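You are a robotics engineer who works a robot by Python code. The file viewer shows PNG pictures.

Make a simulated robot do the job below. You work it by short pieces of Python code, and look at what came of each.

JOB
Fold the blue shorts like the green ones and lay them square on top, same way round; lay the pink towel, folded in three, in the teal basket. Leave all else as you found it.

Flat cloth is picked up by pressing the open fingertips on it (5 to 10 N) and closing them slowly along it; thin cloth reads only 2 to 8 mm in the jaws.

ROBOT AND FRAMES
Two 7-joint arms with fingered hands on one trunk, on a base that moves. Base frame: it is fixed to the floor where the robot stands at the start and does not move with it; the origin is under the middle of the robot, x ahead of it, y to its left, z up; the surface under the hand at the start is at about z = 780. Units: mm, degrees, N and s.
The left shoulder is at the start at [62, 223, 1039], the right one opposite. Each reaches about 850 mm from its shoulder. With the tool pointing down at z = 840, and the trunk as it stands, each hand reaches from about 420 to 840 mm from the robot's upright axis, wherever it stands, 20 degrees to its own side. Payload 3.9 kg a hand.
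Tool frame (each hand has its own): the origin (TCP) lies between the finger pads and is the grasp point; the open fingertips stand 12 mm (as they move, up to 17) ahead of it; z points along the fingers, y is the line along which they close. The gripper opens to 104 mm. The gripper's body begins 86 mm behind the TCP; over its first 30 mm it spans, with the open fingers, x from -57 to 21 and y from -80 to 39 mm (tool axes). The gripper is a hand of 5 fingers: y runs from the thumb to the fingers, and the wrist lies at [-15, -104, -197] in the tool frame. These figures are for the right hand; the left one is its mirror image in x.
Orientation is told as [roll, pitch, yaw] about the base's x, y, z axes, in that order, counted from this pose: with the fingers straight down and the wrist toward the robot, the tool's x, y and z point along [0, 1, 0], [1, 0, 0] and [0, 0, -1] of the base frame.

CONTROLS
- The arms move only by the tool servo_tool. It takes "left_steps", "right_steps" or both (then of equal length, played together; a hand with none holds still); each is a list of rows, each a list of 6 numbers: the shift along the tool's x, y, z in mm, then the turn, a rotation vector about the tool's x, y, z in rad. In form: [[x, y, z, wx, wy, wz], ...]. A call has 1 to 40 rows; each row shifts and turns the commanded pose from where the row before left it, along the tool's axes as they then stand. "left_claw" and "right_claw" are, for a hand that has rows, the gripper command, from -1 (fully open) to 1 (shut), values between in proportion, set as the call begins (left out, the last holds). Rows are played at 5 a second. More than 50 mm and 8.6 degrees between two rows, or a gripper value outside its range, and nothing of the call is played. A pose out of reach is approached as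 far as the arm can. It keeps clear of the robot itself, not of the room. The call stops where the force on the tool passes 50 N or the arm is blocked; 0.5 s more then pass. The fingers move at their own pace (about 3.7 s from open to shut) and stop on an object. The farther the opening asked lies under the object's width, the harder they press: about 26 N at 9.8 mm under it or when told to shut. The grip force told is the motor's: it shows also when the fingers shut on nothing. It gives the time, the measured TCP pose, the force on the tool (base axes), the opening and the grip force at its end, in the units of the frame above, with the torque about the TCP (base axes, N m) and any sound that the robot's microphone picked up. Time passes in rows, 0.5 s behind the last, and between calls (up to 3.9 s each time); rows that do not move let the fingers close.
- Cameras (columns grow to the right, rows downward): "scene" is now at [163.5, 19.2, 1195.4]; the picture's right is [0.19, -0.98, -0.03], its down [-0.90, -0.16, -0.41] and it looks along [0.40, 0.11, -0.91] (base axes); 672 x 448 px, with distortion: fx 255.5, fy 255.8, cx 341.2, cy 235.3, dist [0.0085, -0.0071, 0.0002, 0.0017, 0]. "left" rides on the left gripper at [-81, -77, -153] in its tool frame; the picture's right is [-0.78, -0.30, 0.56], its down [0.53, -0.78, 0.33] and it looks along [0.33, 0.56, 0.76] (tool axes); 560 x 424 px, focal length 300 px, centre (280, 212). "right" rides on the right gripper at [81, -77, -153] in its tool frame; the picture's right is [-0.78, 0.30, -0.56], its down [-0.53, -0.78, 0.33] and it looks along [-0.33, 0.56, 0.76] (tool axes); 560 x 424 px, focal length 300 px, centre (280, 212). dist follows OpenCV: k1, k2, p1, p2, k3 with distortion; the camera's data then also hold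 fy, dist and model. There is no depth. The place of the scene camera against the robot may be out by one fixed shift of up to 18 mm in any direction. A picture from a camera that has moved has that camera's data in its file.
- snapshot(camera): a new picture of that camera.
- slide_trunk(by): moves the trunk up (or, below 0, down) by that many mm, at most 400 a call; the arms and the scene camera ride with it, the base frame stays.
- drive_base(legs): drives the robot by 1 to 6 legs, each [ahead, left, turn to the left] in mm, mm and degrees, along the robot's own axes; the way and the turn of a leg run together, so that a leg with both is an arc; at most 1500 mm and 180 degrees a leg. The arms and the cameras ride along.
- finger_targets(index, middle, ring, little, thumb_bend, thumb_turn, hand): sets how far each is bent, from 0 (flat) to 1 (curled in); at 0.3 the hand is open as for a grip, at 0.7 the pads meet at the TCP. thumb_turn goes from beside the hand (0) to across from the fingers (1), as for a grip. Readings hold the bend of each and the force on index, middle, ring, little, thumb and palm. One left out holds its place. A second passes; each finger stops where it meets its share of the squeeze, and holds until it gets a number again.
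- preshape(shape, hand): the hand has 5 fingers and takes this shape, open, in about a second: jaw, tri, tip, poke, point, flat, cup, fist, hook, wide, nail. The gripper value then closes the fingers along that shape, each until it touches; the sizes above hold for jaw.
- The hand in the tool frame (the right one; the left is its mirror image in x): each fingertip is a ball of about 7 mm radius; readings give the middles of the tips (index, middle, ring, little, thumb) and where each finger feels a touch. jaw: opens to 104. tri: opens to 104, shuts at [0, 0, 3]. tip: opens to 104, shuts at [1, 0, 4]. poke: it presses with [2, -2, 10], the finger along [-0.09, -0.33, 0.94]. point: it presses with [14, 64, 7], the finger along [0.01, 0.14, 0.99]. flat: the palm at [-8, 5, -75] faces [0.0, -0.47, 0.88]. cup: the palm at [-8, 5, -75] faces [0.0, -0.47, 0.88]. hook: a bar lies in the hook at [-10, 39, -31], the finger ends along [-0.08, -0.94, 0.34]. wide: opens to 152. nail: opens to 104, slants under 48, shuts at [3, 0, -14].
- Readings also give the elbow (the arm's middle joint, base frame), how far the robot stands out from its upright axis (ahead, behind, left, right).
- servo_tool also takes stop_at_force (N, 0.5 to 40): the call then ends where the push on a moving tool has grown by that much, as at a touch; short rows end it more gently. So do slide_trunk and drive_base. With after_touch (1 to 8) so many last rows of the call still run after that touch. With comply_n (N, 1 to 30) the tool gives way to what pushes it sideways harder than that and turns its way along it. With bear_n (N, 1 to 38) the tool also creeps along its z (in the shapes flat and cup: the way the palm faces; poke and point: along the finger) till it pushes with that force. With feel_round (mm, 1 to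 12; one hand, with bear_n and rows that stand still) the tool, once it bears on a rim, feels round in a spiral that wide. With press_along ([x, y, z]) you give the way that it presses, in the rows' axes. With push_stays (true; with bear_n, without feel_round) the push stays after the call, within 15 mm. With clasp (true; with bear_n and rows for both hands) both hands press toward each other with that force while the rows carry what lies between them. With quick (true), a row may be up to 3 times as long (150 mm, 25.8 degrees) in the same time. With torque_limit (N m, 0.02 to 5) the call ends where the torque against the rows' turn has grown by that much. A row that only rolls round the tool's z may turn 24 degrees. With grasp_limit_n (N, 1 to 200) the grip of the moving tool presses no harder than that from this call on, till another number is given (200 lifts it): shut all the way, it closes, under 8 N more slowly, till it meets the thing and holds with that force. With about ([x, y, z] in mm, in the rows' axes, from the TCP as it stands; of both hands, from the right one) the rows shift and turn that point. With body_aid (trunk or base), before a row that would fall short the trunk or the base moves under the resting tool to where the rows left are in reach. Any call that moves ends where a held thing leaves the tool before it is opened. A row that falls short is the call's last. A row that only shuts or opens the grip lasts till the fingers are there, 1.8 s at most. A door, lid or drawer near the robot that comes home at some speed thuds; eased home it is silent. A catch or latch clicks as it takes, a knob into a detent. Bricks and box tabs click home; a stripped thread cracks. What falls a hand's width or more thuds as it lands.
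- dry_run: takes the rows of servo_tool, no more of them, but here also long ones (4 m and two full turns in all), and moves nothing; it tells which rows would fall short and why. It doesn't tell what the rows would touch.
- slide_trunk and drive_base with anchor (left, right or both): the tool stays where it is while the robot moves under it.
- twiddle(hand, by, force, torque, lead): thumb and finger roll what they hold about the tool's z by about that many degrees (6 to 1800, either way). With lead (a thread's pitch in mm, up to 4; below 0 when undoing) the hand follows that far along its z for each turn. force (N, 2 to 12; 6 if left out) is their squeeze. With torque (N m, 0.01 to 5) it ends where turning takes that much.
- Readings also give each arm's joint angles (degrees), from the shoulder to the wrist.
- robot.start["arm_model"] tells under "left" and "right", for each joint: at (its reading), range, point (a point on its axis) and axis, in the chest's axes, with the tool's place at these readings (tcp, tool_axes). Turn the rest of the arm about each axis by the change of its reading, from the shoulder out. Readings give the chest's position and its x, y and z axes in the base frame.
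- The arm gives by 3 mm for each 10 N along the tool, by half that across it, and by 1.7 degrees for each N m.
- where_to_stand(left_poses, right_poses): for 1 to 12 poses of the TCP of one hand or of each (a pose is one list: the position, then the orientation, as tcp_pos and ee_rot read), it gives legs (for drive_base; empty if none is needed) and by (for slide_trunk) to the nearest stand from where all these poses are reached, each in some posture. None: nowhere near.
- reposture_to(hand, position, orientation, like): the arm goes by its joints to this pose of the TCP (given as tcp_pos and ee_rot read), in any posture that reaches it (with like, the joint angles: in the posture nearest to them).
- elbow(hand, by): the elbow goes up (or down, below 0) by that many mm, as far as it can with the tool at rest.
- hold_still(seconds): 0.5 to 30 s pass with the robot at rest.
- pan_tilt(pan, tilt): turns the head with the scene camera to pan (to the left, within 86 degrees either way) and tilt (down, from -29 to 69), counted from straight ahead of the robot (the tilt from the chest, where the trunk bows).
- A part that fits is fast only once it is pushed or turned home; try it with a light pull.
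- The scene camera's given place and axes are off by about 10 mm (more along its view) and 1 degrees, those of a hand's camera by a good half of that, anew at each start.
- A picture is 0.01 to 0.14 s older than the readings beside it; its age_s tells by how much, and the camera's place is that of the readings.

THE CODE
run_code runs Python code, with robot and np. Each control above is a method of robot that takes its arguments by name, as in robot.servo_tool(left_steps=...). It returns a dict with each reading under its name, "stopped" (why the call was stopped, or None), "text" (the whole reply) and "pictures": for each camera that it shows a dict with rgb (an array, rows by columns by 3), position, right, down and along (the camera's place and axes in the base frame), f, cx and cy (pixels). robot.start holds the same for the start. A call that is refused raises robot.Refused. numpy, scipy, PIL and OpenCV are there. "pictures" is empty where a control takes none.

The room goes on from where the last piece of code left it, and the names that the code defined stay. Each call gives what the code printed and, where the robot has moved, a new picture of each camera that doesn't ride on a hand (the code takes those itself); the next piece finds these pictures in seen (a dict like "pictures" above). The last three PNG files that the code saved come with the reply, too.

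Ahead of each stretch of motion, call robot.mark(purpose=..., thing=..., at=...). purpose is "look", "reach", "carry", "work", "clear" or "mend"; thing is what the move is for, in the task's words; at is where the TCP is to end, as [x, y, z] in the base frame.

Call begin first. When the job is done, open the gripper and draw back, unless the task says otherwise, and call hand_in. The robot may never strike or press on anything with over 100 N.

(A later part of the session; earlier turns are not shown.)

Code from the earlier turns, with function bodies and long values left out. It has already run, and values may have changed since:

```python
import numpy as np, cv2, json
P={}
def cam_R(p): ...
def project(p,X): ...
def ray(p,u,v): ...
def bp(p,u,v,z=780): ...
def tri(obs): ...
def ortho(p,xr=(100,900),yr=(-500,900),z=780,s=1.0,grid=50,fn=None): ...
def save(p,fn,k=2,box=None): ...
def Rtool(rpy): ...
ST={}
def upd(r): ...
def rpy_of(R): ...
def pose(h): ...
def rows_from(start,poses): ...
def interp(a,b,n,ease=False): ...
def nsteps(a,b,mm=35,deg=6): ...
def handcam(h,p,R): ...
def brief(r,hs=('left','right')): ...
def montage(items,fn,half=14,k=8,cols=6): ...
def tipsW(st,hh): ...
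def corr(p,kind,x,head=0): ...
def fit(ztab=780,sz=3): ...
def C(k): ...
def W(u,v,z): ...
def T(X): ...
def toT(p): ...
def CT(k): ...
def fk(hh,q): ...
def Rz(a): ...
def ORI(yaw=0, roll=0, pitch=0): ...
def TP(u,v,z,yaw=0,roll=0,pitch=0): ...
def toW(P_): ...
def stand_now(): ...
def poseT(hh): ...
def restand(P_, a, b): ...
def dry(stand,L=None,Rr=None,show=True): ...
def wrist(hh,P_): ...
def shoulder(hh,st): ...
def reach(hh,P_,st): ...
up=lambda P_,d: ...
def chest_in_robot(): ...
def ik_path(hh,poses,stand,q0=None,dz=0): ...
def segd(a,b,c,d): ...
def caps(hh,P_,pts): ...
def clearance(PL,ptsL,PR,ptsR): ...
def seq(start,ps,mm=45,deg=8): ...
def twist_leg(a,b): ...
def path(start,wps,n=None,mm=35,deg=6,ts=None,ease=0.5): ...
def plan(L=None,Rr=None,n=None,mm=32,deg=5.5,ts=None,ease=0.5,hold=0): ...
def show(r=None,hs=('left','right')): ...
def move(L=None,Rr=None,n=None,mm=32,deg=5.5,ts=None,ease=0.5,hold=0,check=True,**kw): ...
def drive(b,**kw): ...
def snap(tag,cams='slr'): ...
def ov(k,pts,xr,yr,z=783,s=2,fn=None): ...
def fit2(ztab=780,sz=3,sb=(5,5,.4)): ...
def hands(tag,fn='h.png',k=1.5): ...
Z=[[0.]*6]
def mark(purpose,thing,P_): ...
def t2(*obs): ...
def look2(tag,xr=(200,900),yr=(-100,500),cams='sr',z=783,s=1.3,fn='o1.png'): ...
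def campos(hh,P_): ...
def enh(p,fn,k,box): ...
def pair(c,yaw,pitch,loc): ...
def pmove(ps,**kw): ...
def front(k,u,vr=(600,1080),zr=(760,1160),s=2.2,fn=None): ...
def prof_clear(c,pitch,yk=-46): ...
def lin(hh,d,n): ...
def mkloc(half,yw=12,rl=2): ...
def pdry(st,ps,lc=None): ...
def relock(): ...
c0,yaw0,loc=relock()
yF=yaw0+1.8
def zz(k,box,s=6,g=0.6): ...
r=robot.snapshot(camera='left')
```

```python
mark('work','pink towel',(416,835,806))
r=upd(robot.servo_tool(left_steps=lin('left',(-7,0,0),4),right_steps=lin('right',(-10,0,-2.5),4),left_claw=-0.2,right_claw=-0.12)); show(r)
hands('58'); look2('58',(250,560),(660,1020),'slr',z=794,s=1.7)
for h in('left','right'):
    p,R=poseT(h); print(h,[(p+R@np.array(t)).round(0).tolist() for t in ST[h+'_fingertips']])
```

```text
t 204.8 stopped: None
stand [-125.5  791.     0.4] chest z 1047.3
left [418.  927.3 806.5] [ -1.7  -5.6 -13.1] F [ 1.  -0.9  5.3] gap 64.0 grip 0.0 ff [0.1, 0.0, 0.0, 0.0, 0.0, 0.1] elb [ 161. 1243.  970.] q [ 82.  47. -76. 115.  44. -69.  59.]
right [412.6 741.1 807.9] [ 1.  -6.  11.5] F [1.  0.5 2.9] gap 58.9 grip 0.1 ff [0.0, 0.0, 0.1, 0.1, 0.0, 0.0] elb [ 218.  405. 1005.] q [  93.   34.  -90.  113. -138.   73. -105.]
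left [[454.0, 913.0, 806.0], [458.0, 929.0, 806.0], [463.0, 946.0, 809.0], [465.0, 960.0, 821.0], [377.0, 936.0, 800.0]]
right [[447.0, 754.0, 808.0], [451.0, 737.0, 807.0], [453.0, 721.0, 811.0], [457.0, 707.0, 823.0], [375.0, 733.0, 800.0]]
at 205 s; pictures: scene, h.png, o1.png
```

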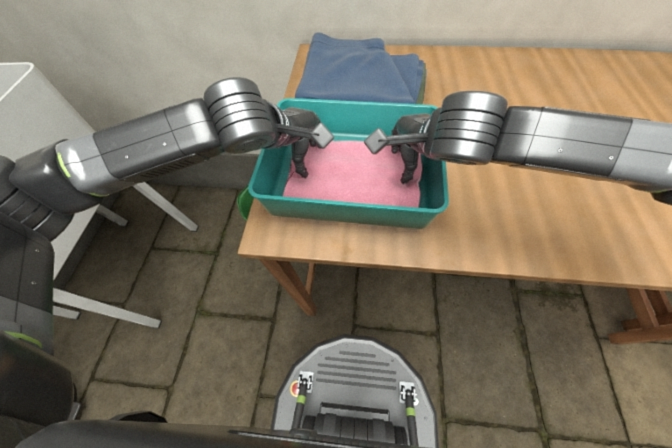

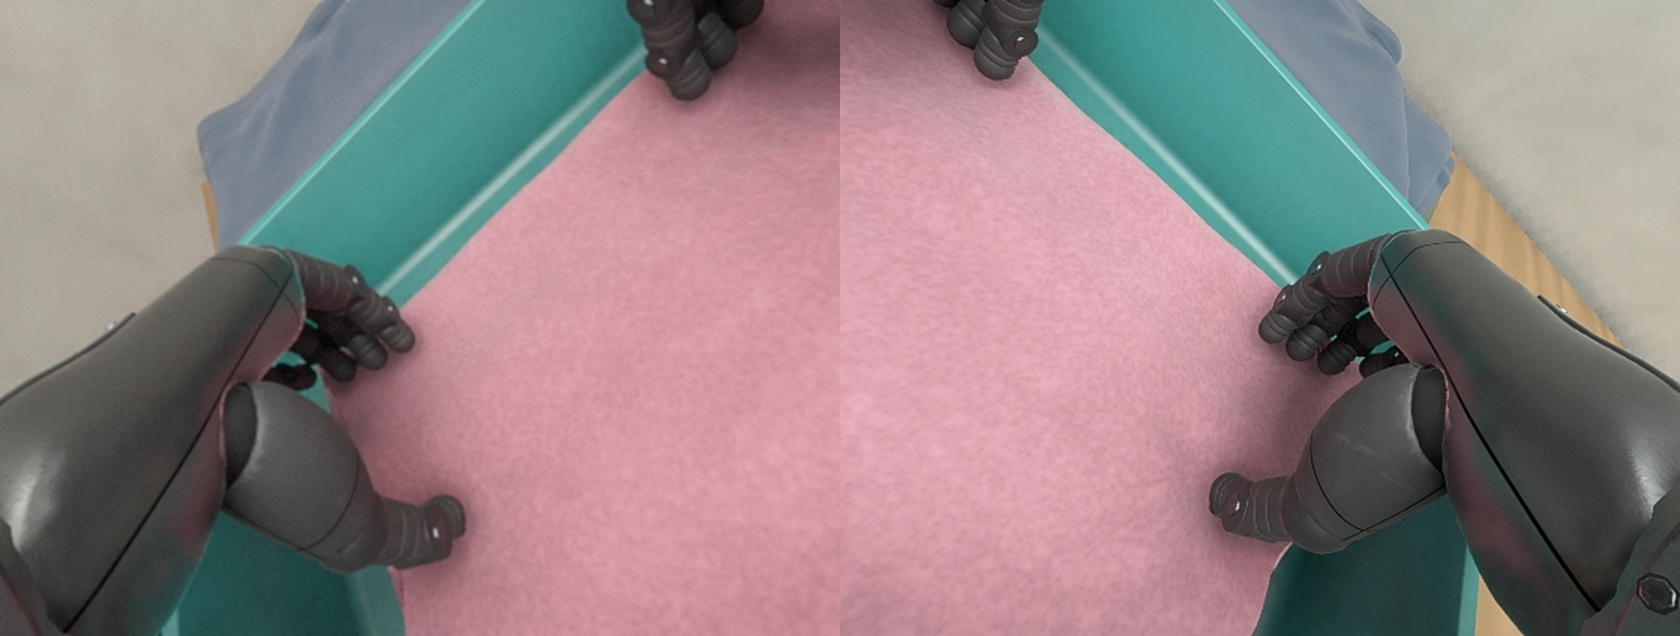

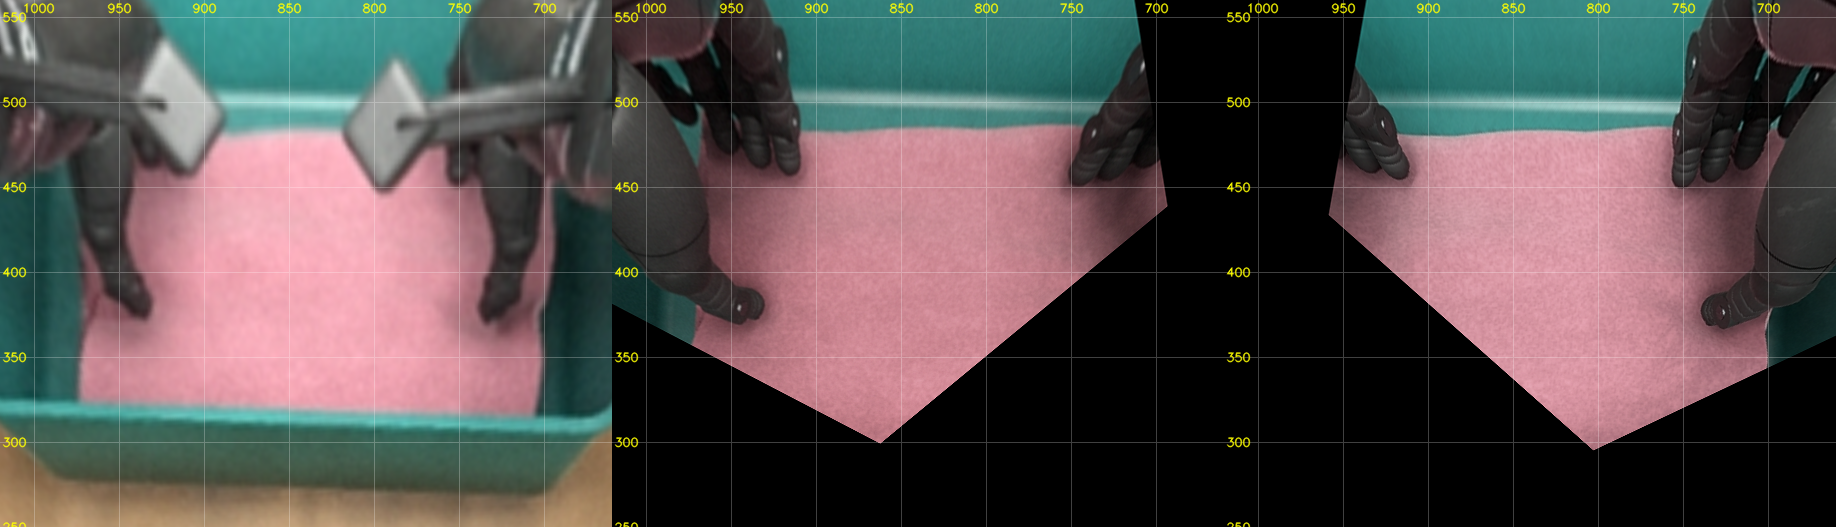

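```python
mark('work','pink towel',(424,835,807))
r=upd(robot.servo_tool(left_steps=lin('left',(8,0,0),3),right_steps=lin('right',(8,1,0),3))); show(r)
mark('clear','pink towel',(392,835,915))
L0=poseT('left'); R0=poseT('right')
q=pair((392,835,915),yF,-3,loc)
r=move([up(L0,(0,0,14)) if False else (L0[0]+[0,0,14],L0[1]),(L0[0]+[-4,0,60],L0[1]),q[0]],[(R0[0]+[0,0,14],R0[1]),(R0[0]+[-2,0,60],R0[1]),q[1]],n=8,ts=[0,0.25,0.6,1])
hands('59'); look2('59',(250,560),(660,1020),'slr',z=794,s=1.7)
```

```text
t 205.9 stopped: None
stand [-125.6  791.     0.4] chest z 1047.3
left [424.3 927.2 806.7] [ -1.7  -5.5 -13.1] F [-1.3 -0.1  4.1] gap 48.3 grip 1.6 ff [0.1, 0.0, 0.0, 0.0, 0.0, 0.0] elb [ 165. 1241.  970.] q [ 82.  46. -76. 114.  45. -69.  58.]
right [419.2 742.4 807.5] [ 1.  -5.6 11.4] F [-1.  -0.2  2.5] gap 52.2 grip 2.7 ff [0.0, 0.1, 0.1, 0.1, 0.0, 0.0] elb [ 220.  408. 1005.] q [  93.   34.  -90.  112. -138.   73. -106.]
t 207.0 stopped: stopped in row 4 (right hand): the held thing left the tool; the commanded pose is now the measured one
>> stopped in row 4 (right hand): the held thing left the tool; the commanded pose is now the measured one
stand [-125.4  791.     0.4] chest z 1047.2
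Traceback (most recent call last):
  File "code72", line 6, in <module>
    r=move([up(L0,(0,0,14)) if False else (L0[0]+[0,0,14],L0[1]),(L0[0]+[-4,0,60],L0[1]),q[0]],[(R0[0]+[0,0,14],R0[1]),(R0[0]+[-2,0,60],R0[1]),q[1]],n=8,ts=[0,0.25,0.6,1])
  File "code14", line 30, in move
    r=upd(robot.servo_tool(**st,**kw)); show(r); return r
                                        ~~~~^^^
  File "code14", line 24, in show
    p,R=poseT(hh); print(hh,p.round(1),rpy_of(R).round(1),'F',T(ST[hh+'_force']).round(1),'gap',ST[hh+'_finger_gap'],'grip',ST[hh+'_grasp_force'],'ff',ST[hh+'_finger forces'],'elb',T(ST[hh+'_elbow']).round(),'q',np.round(ST[hh+'_joint angles']))
                                       ~~~~~~^^^
  File "code5", line 9, in rpy_of
    def rpy_of(R): return Rot.from_matrix(R@R0.T).as_euler('xyz',degrees=True)
                                            ^^^^
AttributeError: 'tuple' object has no attribute 'T'
at 207 s; pictures: scene
```

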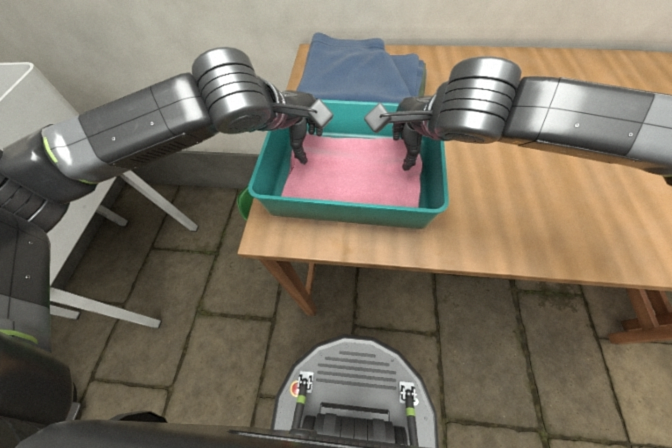

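```python
R0=np.array([[0,1,0],[1,0,0],[0,0,-1.]]).T
show()
hands('59'); look2('59',(250,560),(660,1020),'slr',z=794,s=1.7)
```

```text
stand [-125.4  791.     0.4] chest z 1047.2
left [424.1 927.2 835.2] [ -1.7  -5.7 -13.1] F [-0.5 -0.3 -0.3] gap 59.1 grip 0.0 ff [0.0, 0.0, 0.0, 0.0, 0.0, 0.0] elb [ 168. 1241.  982.] q [ 85.  46. -74. 115.  48. -72.  57.]
right [419.6 742.6 836.8] [ 0.9 -5.9 11.4] F [-0.1  0.1 -0.3] gap 56.2 grip 0.0 ff [0.1, 0.0, 0.0, 0.0, 0.1, 0.0] elb [ 221.  407. 1020.] q [  96.   34.  -88.  112. -134.   75. -107.]
at 207 s; pictures: h.png, o1.png
```

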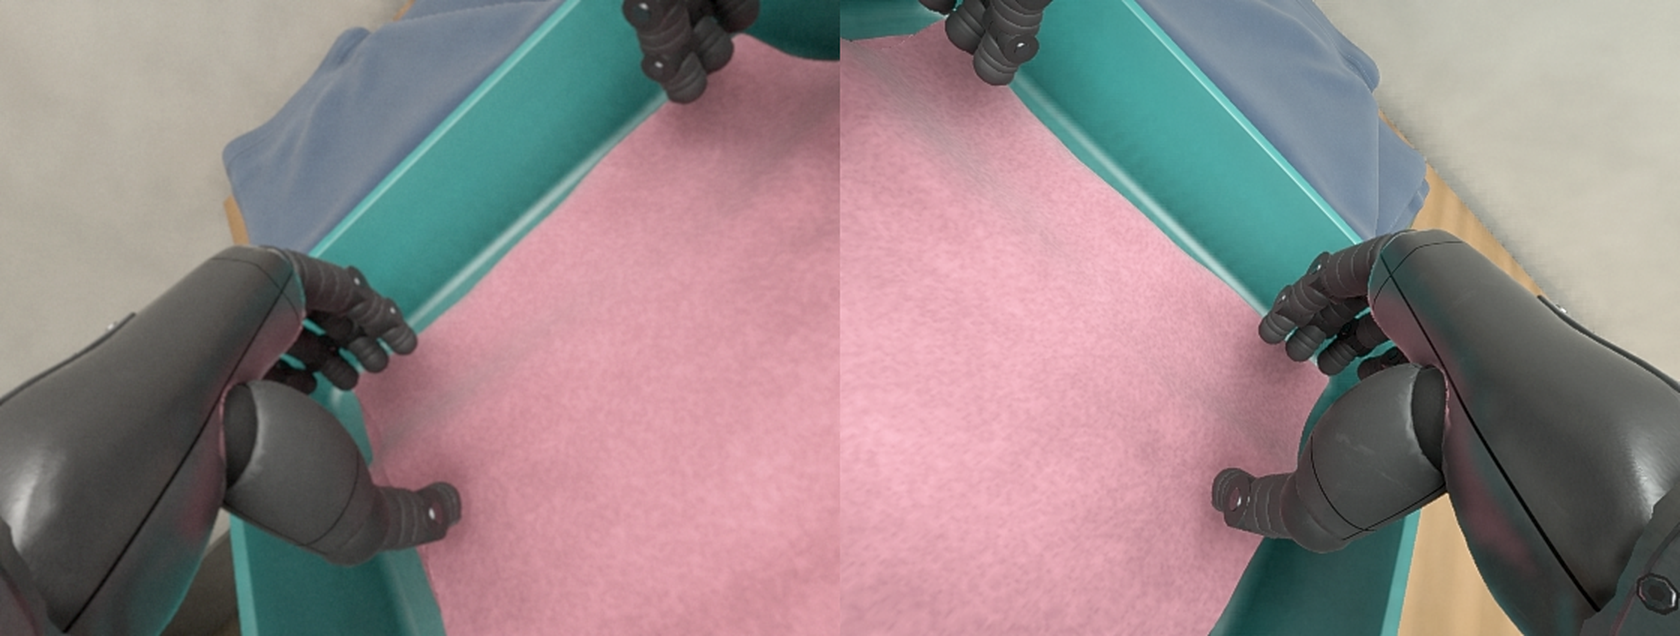

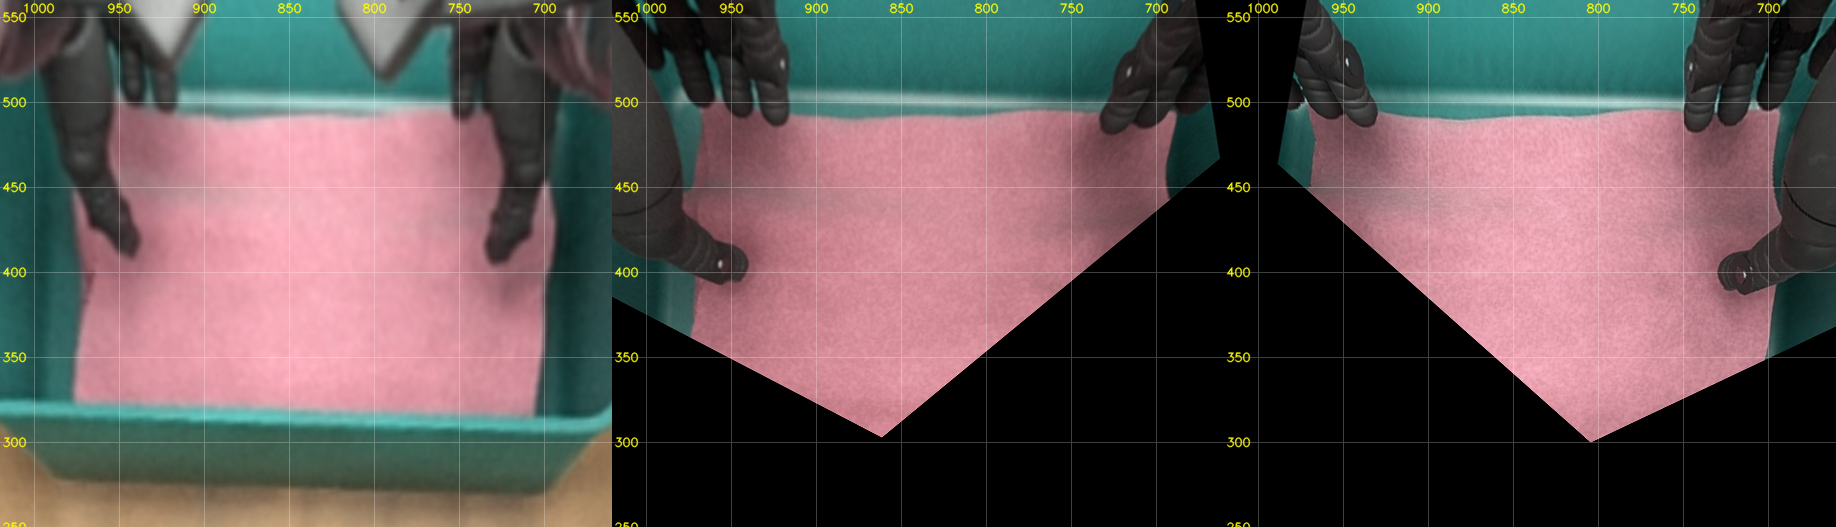

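```python
mark('clear','pink towel',(362,835,925))
r=pmove([((412,835,885),yF,3),((362,835,925),yF,2)],n=6,left_claw=-1,right_claw=-1)
hands('60'); look2('60',(250,560),(660,1020),'slr',z=794,s=1.7)
```

```text
t 209.3 stopped: None
stand [-125.5  791.     0.4] chest z 1048.0
left [363.1 928.7 924.7] [ -2.   -3.8 -13. ] F [-0.2 -0.4  0. ] gap 96.2 grip 0.1 ff [0.0, 0.0, 0.0, 0.0, 0.0, 0.0] elb [ 163. 1251. 1026.] q [ 95.  49. -68. 125.  62. -85.  60.]
right [361.5 741.8 925.9] [ 1.5 -3.9 11.4] F [-0.   0.1 -0.3] gap 101.0 grip 0.1 ff [0.0, 0.0, 0.0, 0.0, 0.1, 0.0] elb [ 217.  401. 1071.] q [ 106.   35.  -81.  121. -119.   86. -105.]
at 209 s; pictures: scene, h.png, o1.png
```

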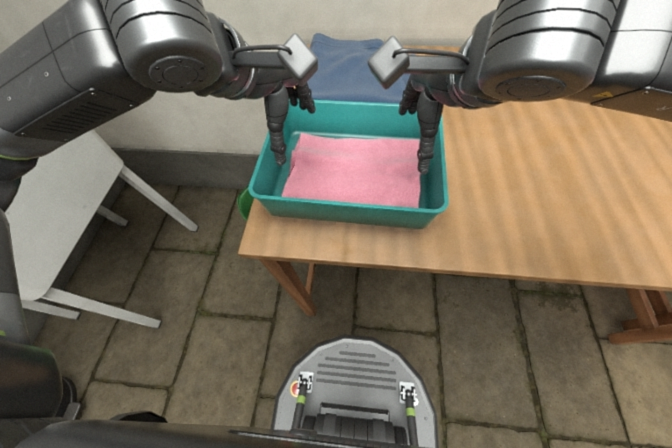

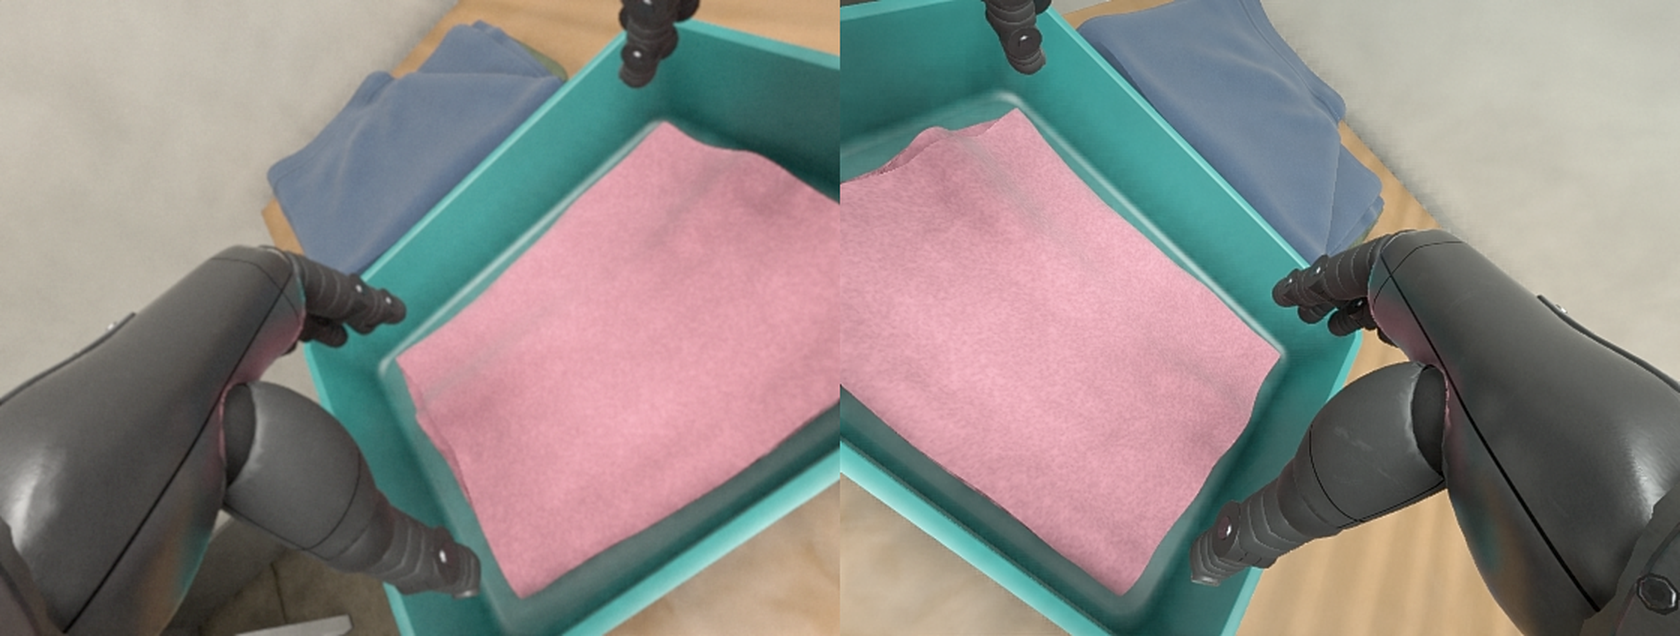

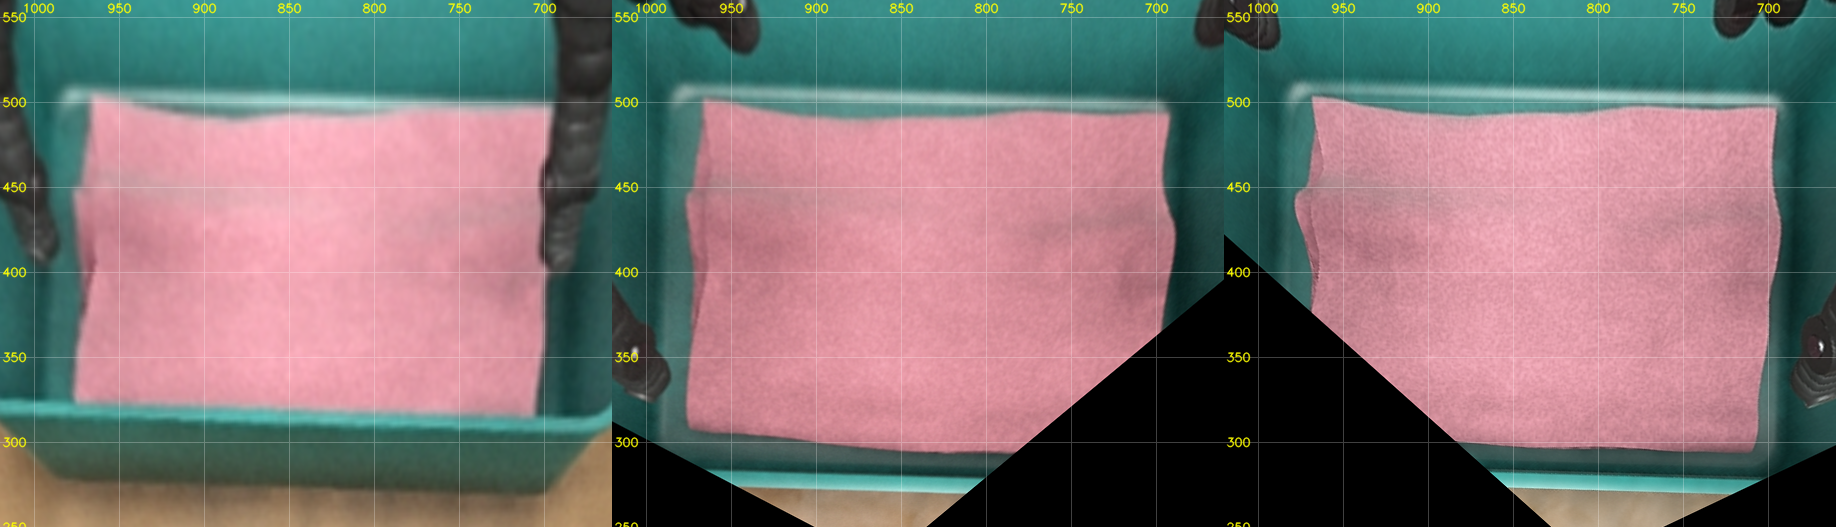

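```python
print(sorted(P.keys(),key=lambda k:(k[0],len(k),k)))
look2('60',(520,900),(640,1030),'lr',z=822,s=2.0)
save(robot.start['pictures']['scene'],'a.png',2)
```

```text
['l0', 'l2', 'l4', 'l5', 'l6', 'l7', 'l8', 'l9', 'l10', 'l11', 'l12', 'l13', 'l14', 'l15', 'l16', 'l17', 'l18', 'l19', 'l20', 'l22', 'l23', 'l24', 'l25', 'l26', 'l27', 'l28', 'l29', 'l30', 'l31', 'l32', 'l33', 'l34', 'l35', 'l36', 'l37', 'l38', 'l39', 'l40', 'l41', 'l42', 'l43', 'l44', 'l45', 'l46', 'l47', 'l48', 'l49', 'l51', 'l52', 'l53', 'l54', 'l55', 'l56', 'l57', 'l58', 'l59', 'l60', 'left', 'r0', 'r4', 'r5', 'r6', 'r7', 'r8', 'r9', 'r10', 'r11', 'r12', 'r13', 'r14', 'r15', 'r16', 'r17', 'r18', 'r19', 'r20', 'r22', 'r23', 'r24', 'r25', 'r26', 'r27', 'r28', 'r29', 'r30', 'r31', 'r32', 'r33', 'r34', 'r35', 'r36', 'r37', 'r38', 'r39', 'r40', 'r41', 'r42', 'r43', 'r44', 'r45', 'r46', 'r47', 'r48', 'r49', 'r51', 'r52', 'r53', 'r54', 'r55', 'r56', 'r57', 'r58', 'r59', 'r60', 'right', 's0', 's1', 's2', 's3', 's4', 's5', 's6', 's7', 's8', 's9', 's10', 's11', 's12', 's13', 's14', 's15', 's16', 's17', 's18', 's19', 's20', 's21', 's22', 's23', 's24', 's25', 's26', 's27', 's28', 's29', 's30', 's31', 's32', 's33', 's34', 's35', 's36', 's37', 's38', 's39', 's40', 's41', 's42', 's43', 's44', 's45', 's46', 's47', 's48', 's49', 's50', 's51', 's52', 's53', 's54', 's55', 's56', 's57', 's58', 's59', 's60', 'scene']
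at 209 s; pictures: o1.png, a.png
```

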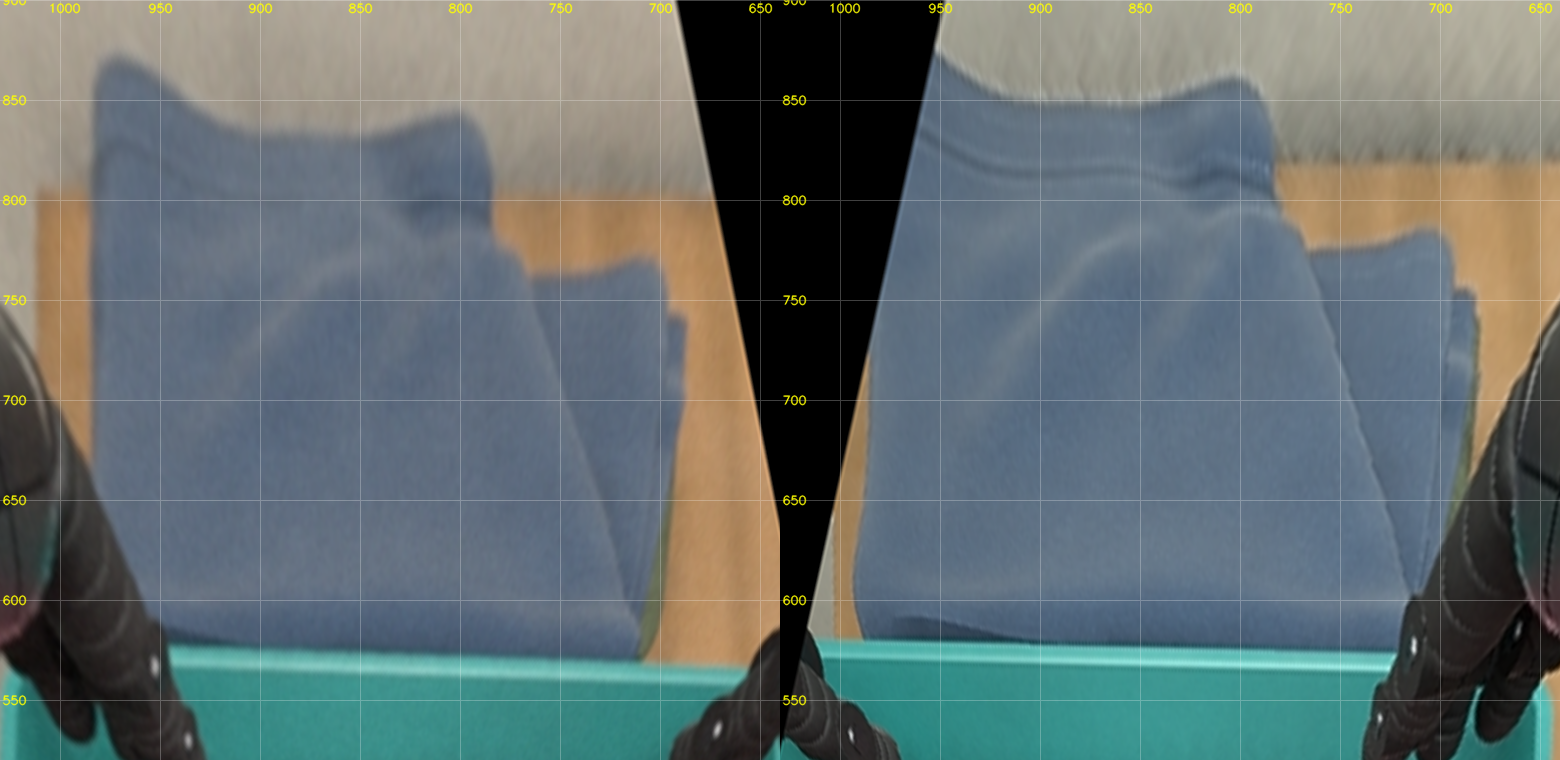

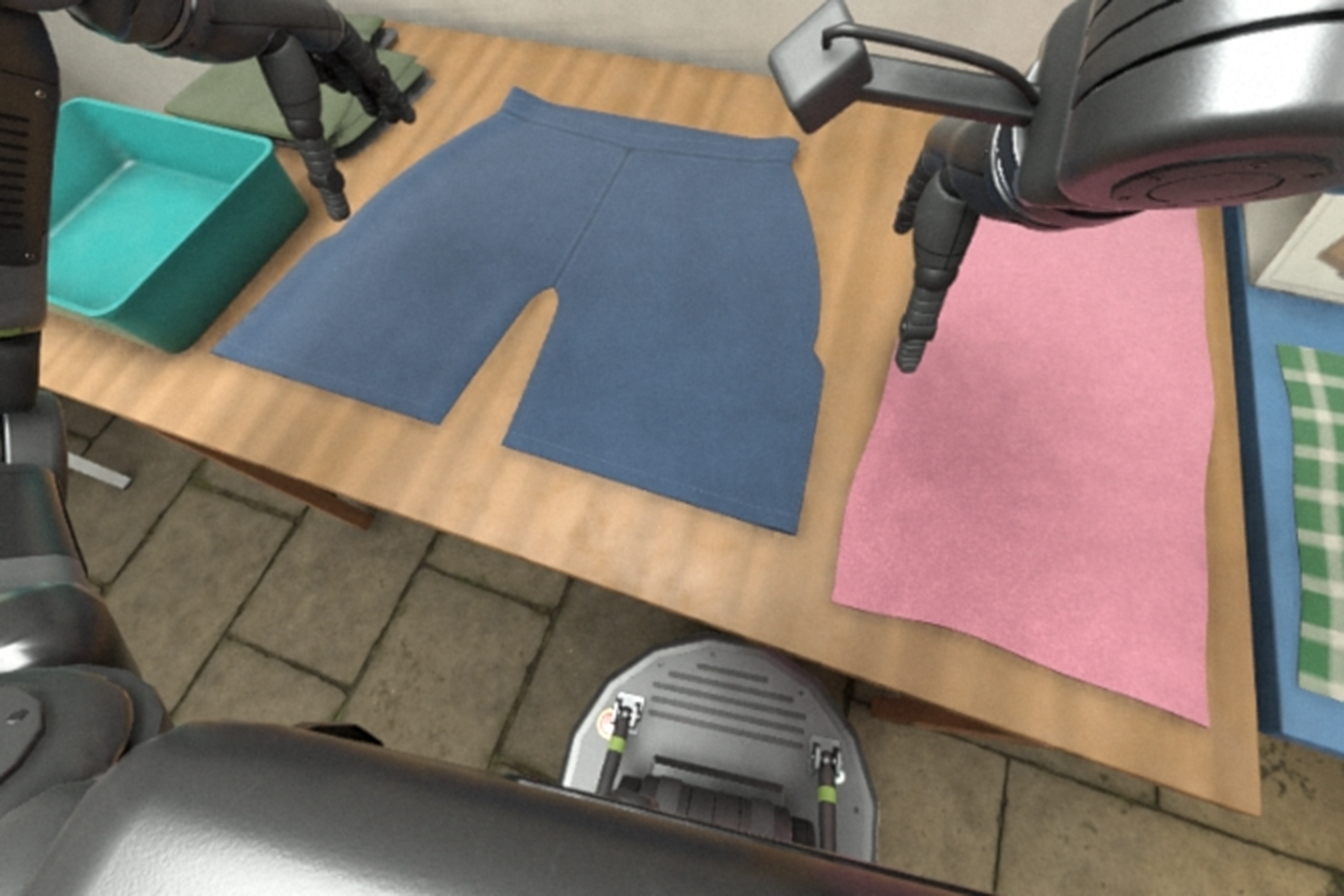

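```python
Lt=TP(265,1030,960,yaw=0,roll=0,pitch=-8); Rt=TP(265,590,960,yaw=0,roll=0,pitch=-8)
print(rpy_of(Lt[1]),rpy_of(poseT('left')[1]))
st=plan([Lt],[Rt]); print(robot.dry_run(**st)['text'])
mark('clear','pink towel',(265,1030,960))
r=move([Lt],[Rt],left_claw=-1,right_claw=-1)
hands('61'); save(P['s61'],'a.png',2.4)
```

```text
[0. 8. 0.] [ -2.   -3.8 -13. ]
every row is in reach
left fingertips at the last pose, as now bent (base frame): [[459.0, 969.0, 949.0], [466.0, 985.0, 948.0], [469.0, 1002.0, 951.0], [472.0, 1016.0, 971.0], [349.0, 991.0, 968.0]]
right fingertips at the last pose, as now bent (base frame): [[402.0, 545.0, 949.0], [401.0, 528.0, 948.0], [399.0, 512.0, 952.0], [398.0, 496.0, 971.0], [286.0, 556.0, 966.0]]
t 213.1 stopped: None
stand [-125.5  791.     0.4] chest z 1048.0
left [ 265.4 1029.3  960.9] [-0.   8.1 -0.2] F [-0.2 -0.1  0.1] gap 96.2 grip 0.2 ff [0.0, 0.0, 0.0, 0.0, 0.1, 0.0] elb [  91. 1306. 1053.] q [ 101.   64.  -60.  134.   84. -101.   65.]
right [264.6 590.1 960. ] [-0.   8.1 -0. ] F [ 0.2 -0.6 -0.7] gap 101.0 grip 0.1 ff [0.1, 0.1, 0.0, 0.1, 0.1, 0.0] elb [ 111.  296. 1081.] q [ 111.   61.  -71.  134.  -94.   98. -108.]
at 213 s; pictures: scene, h.png, a.png
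```

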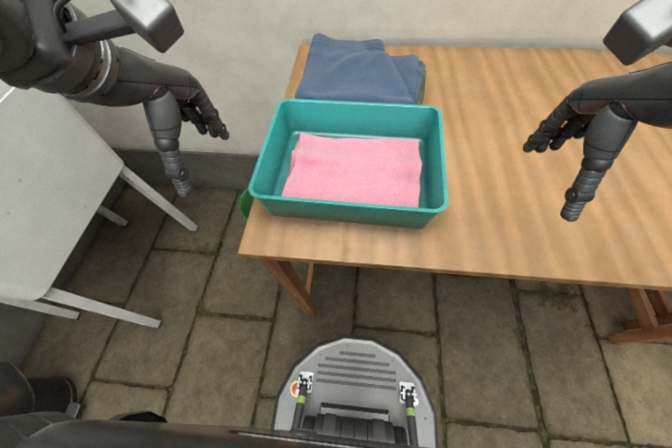

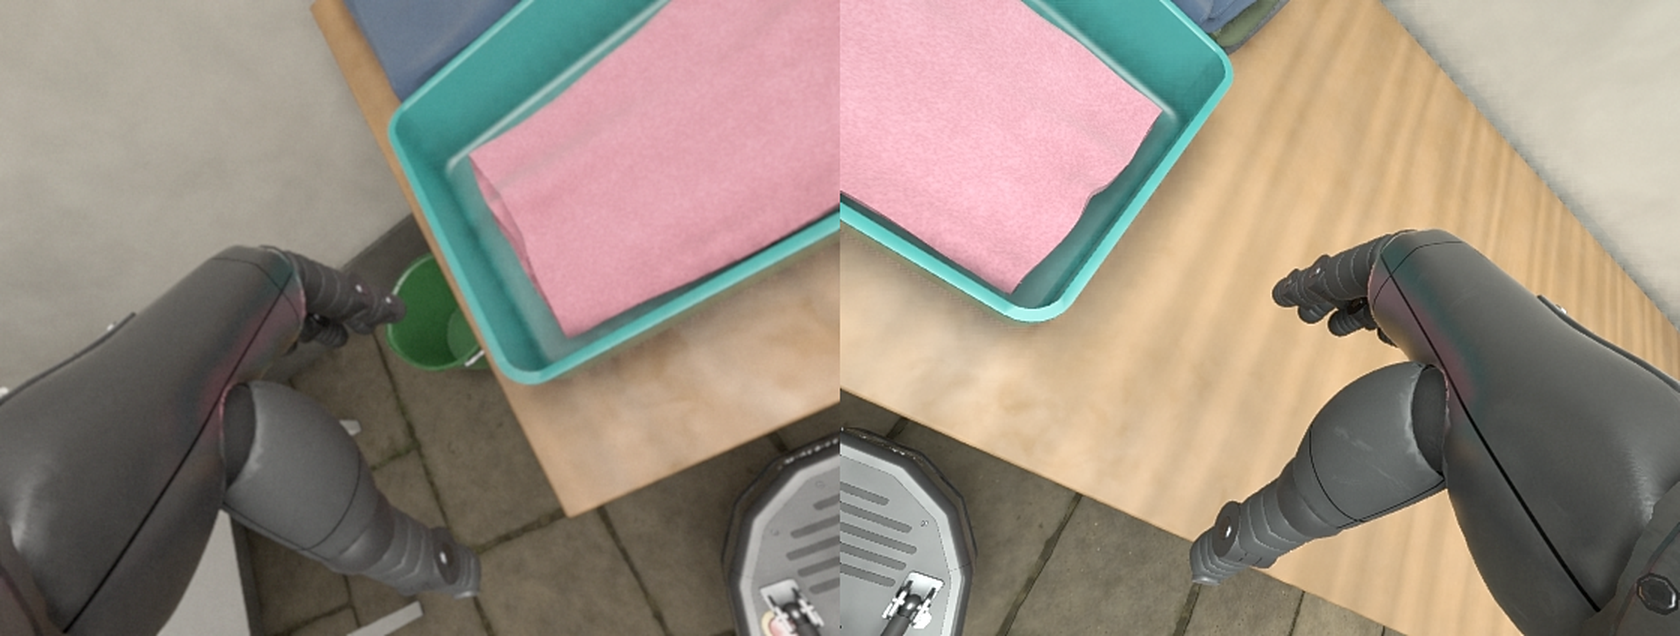

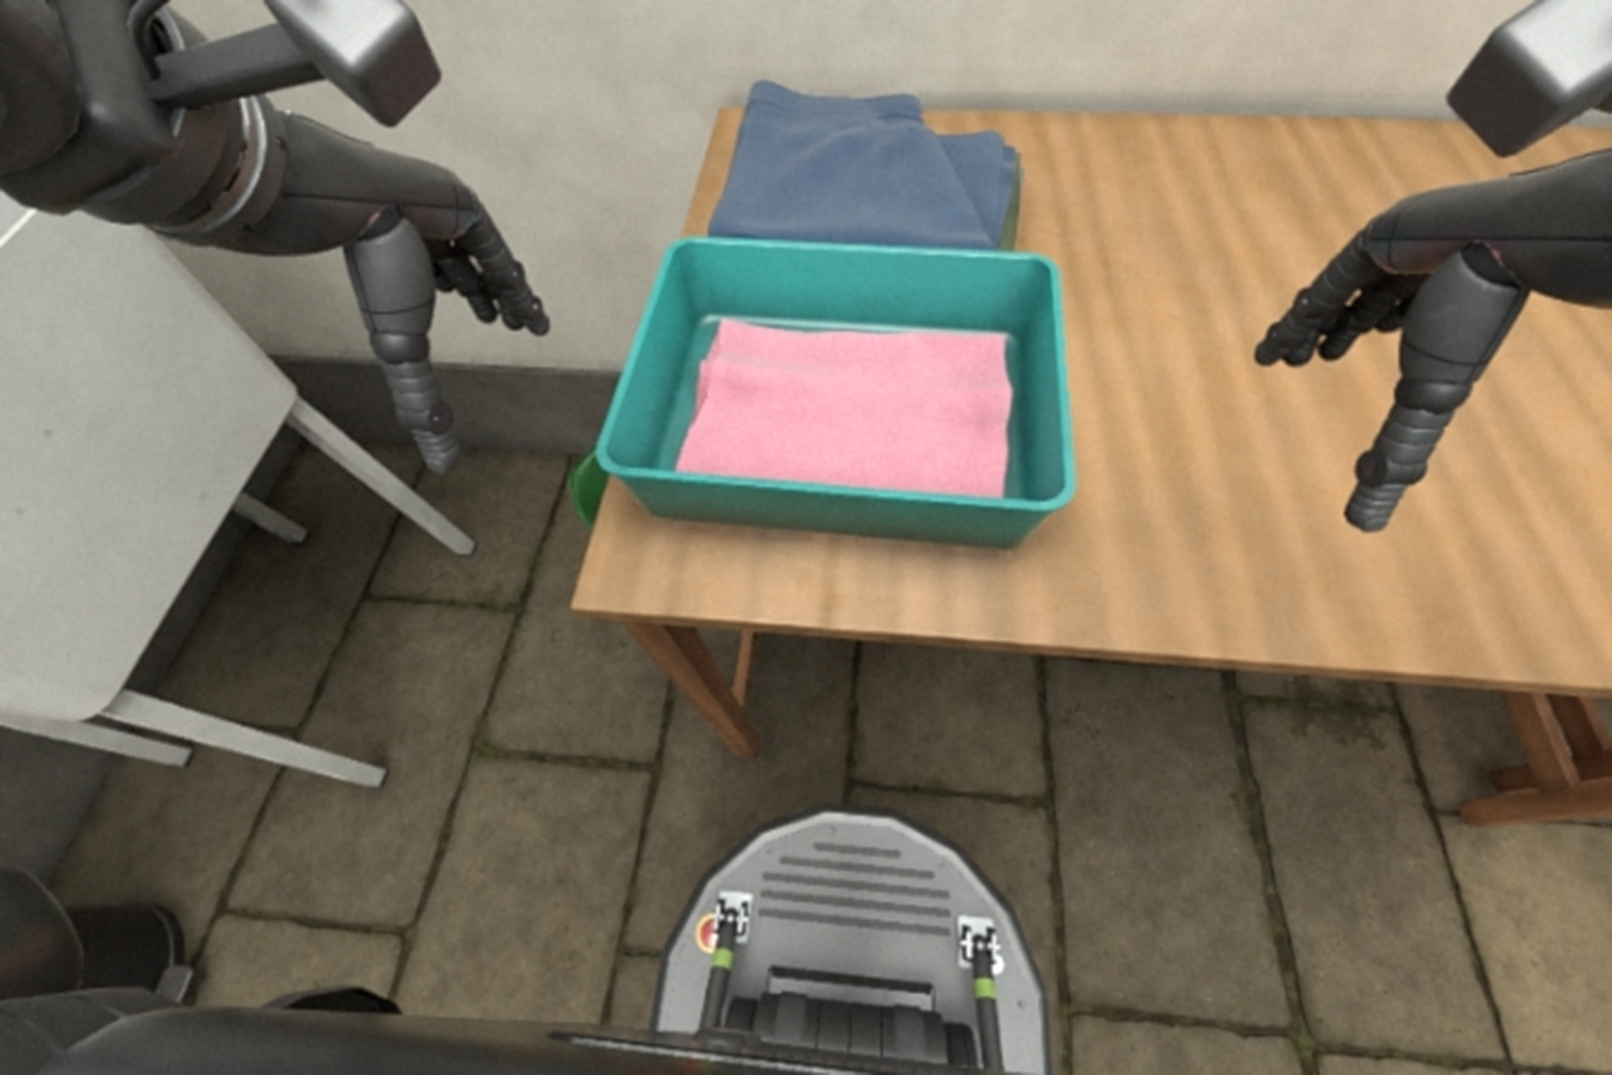

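Request:
hand_in()

```text
Handed in.
```

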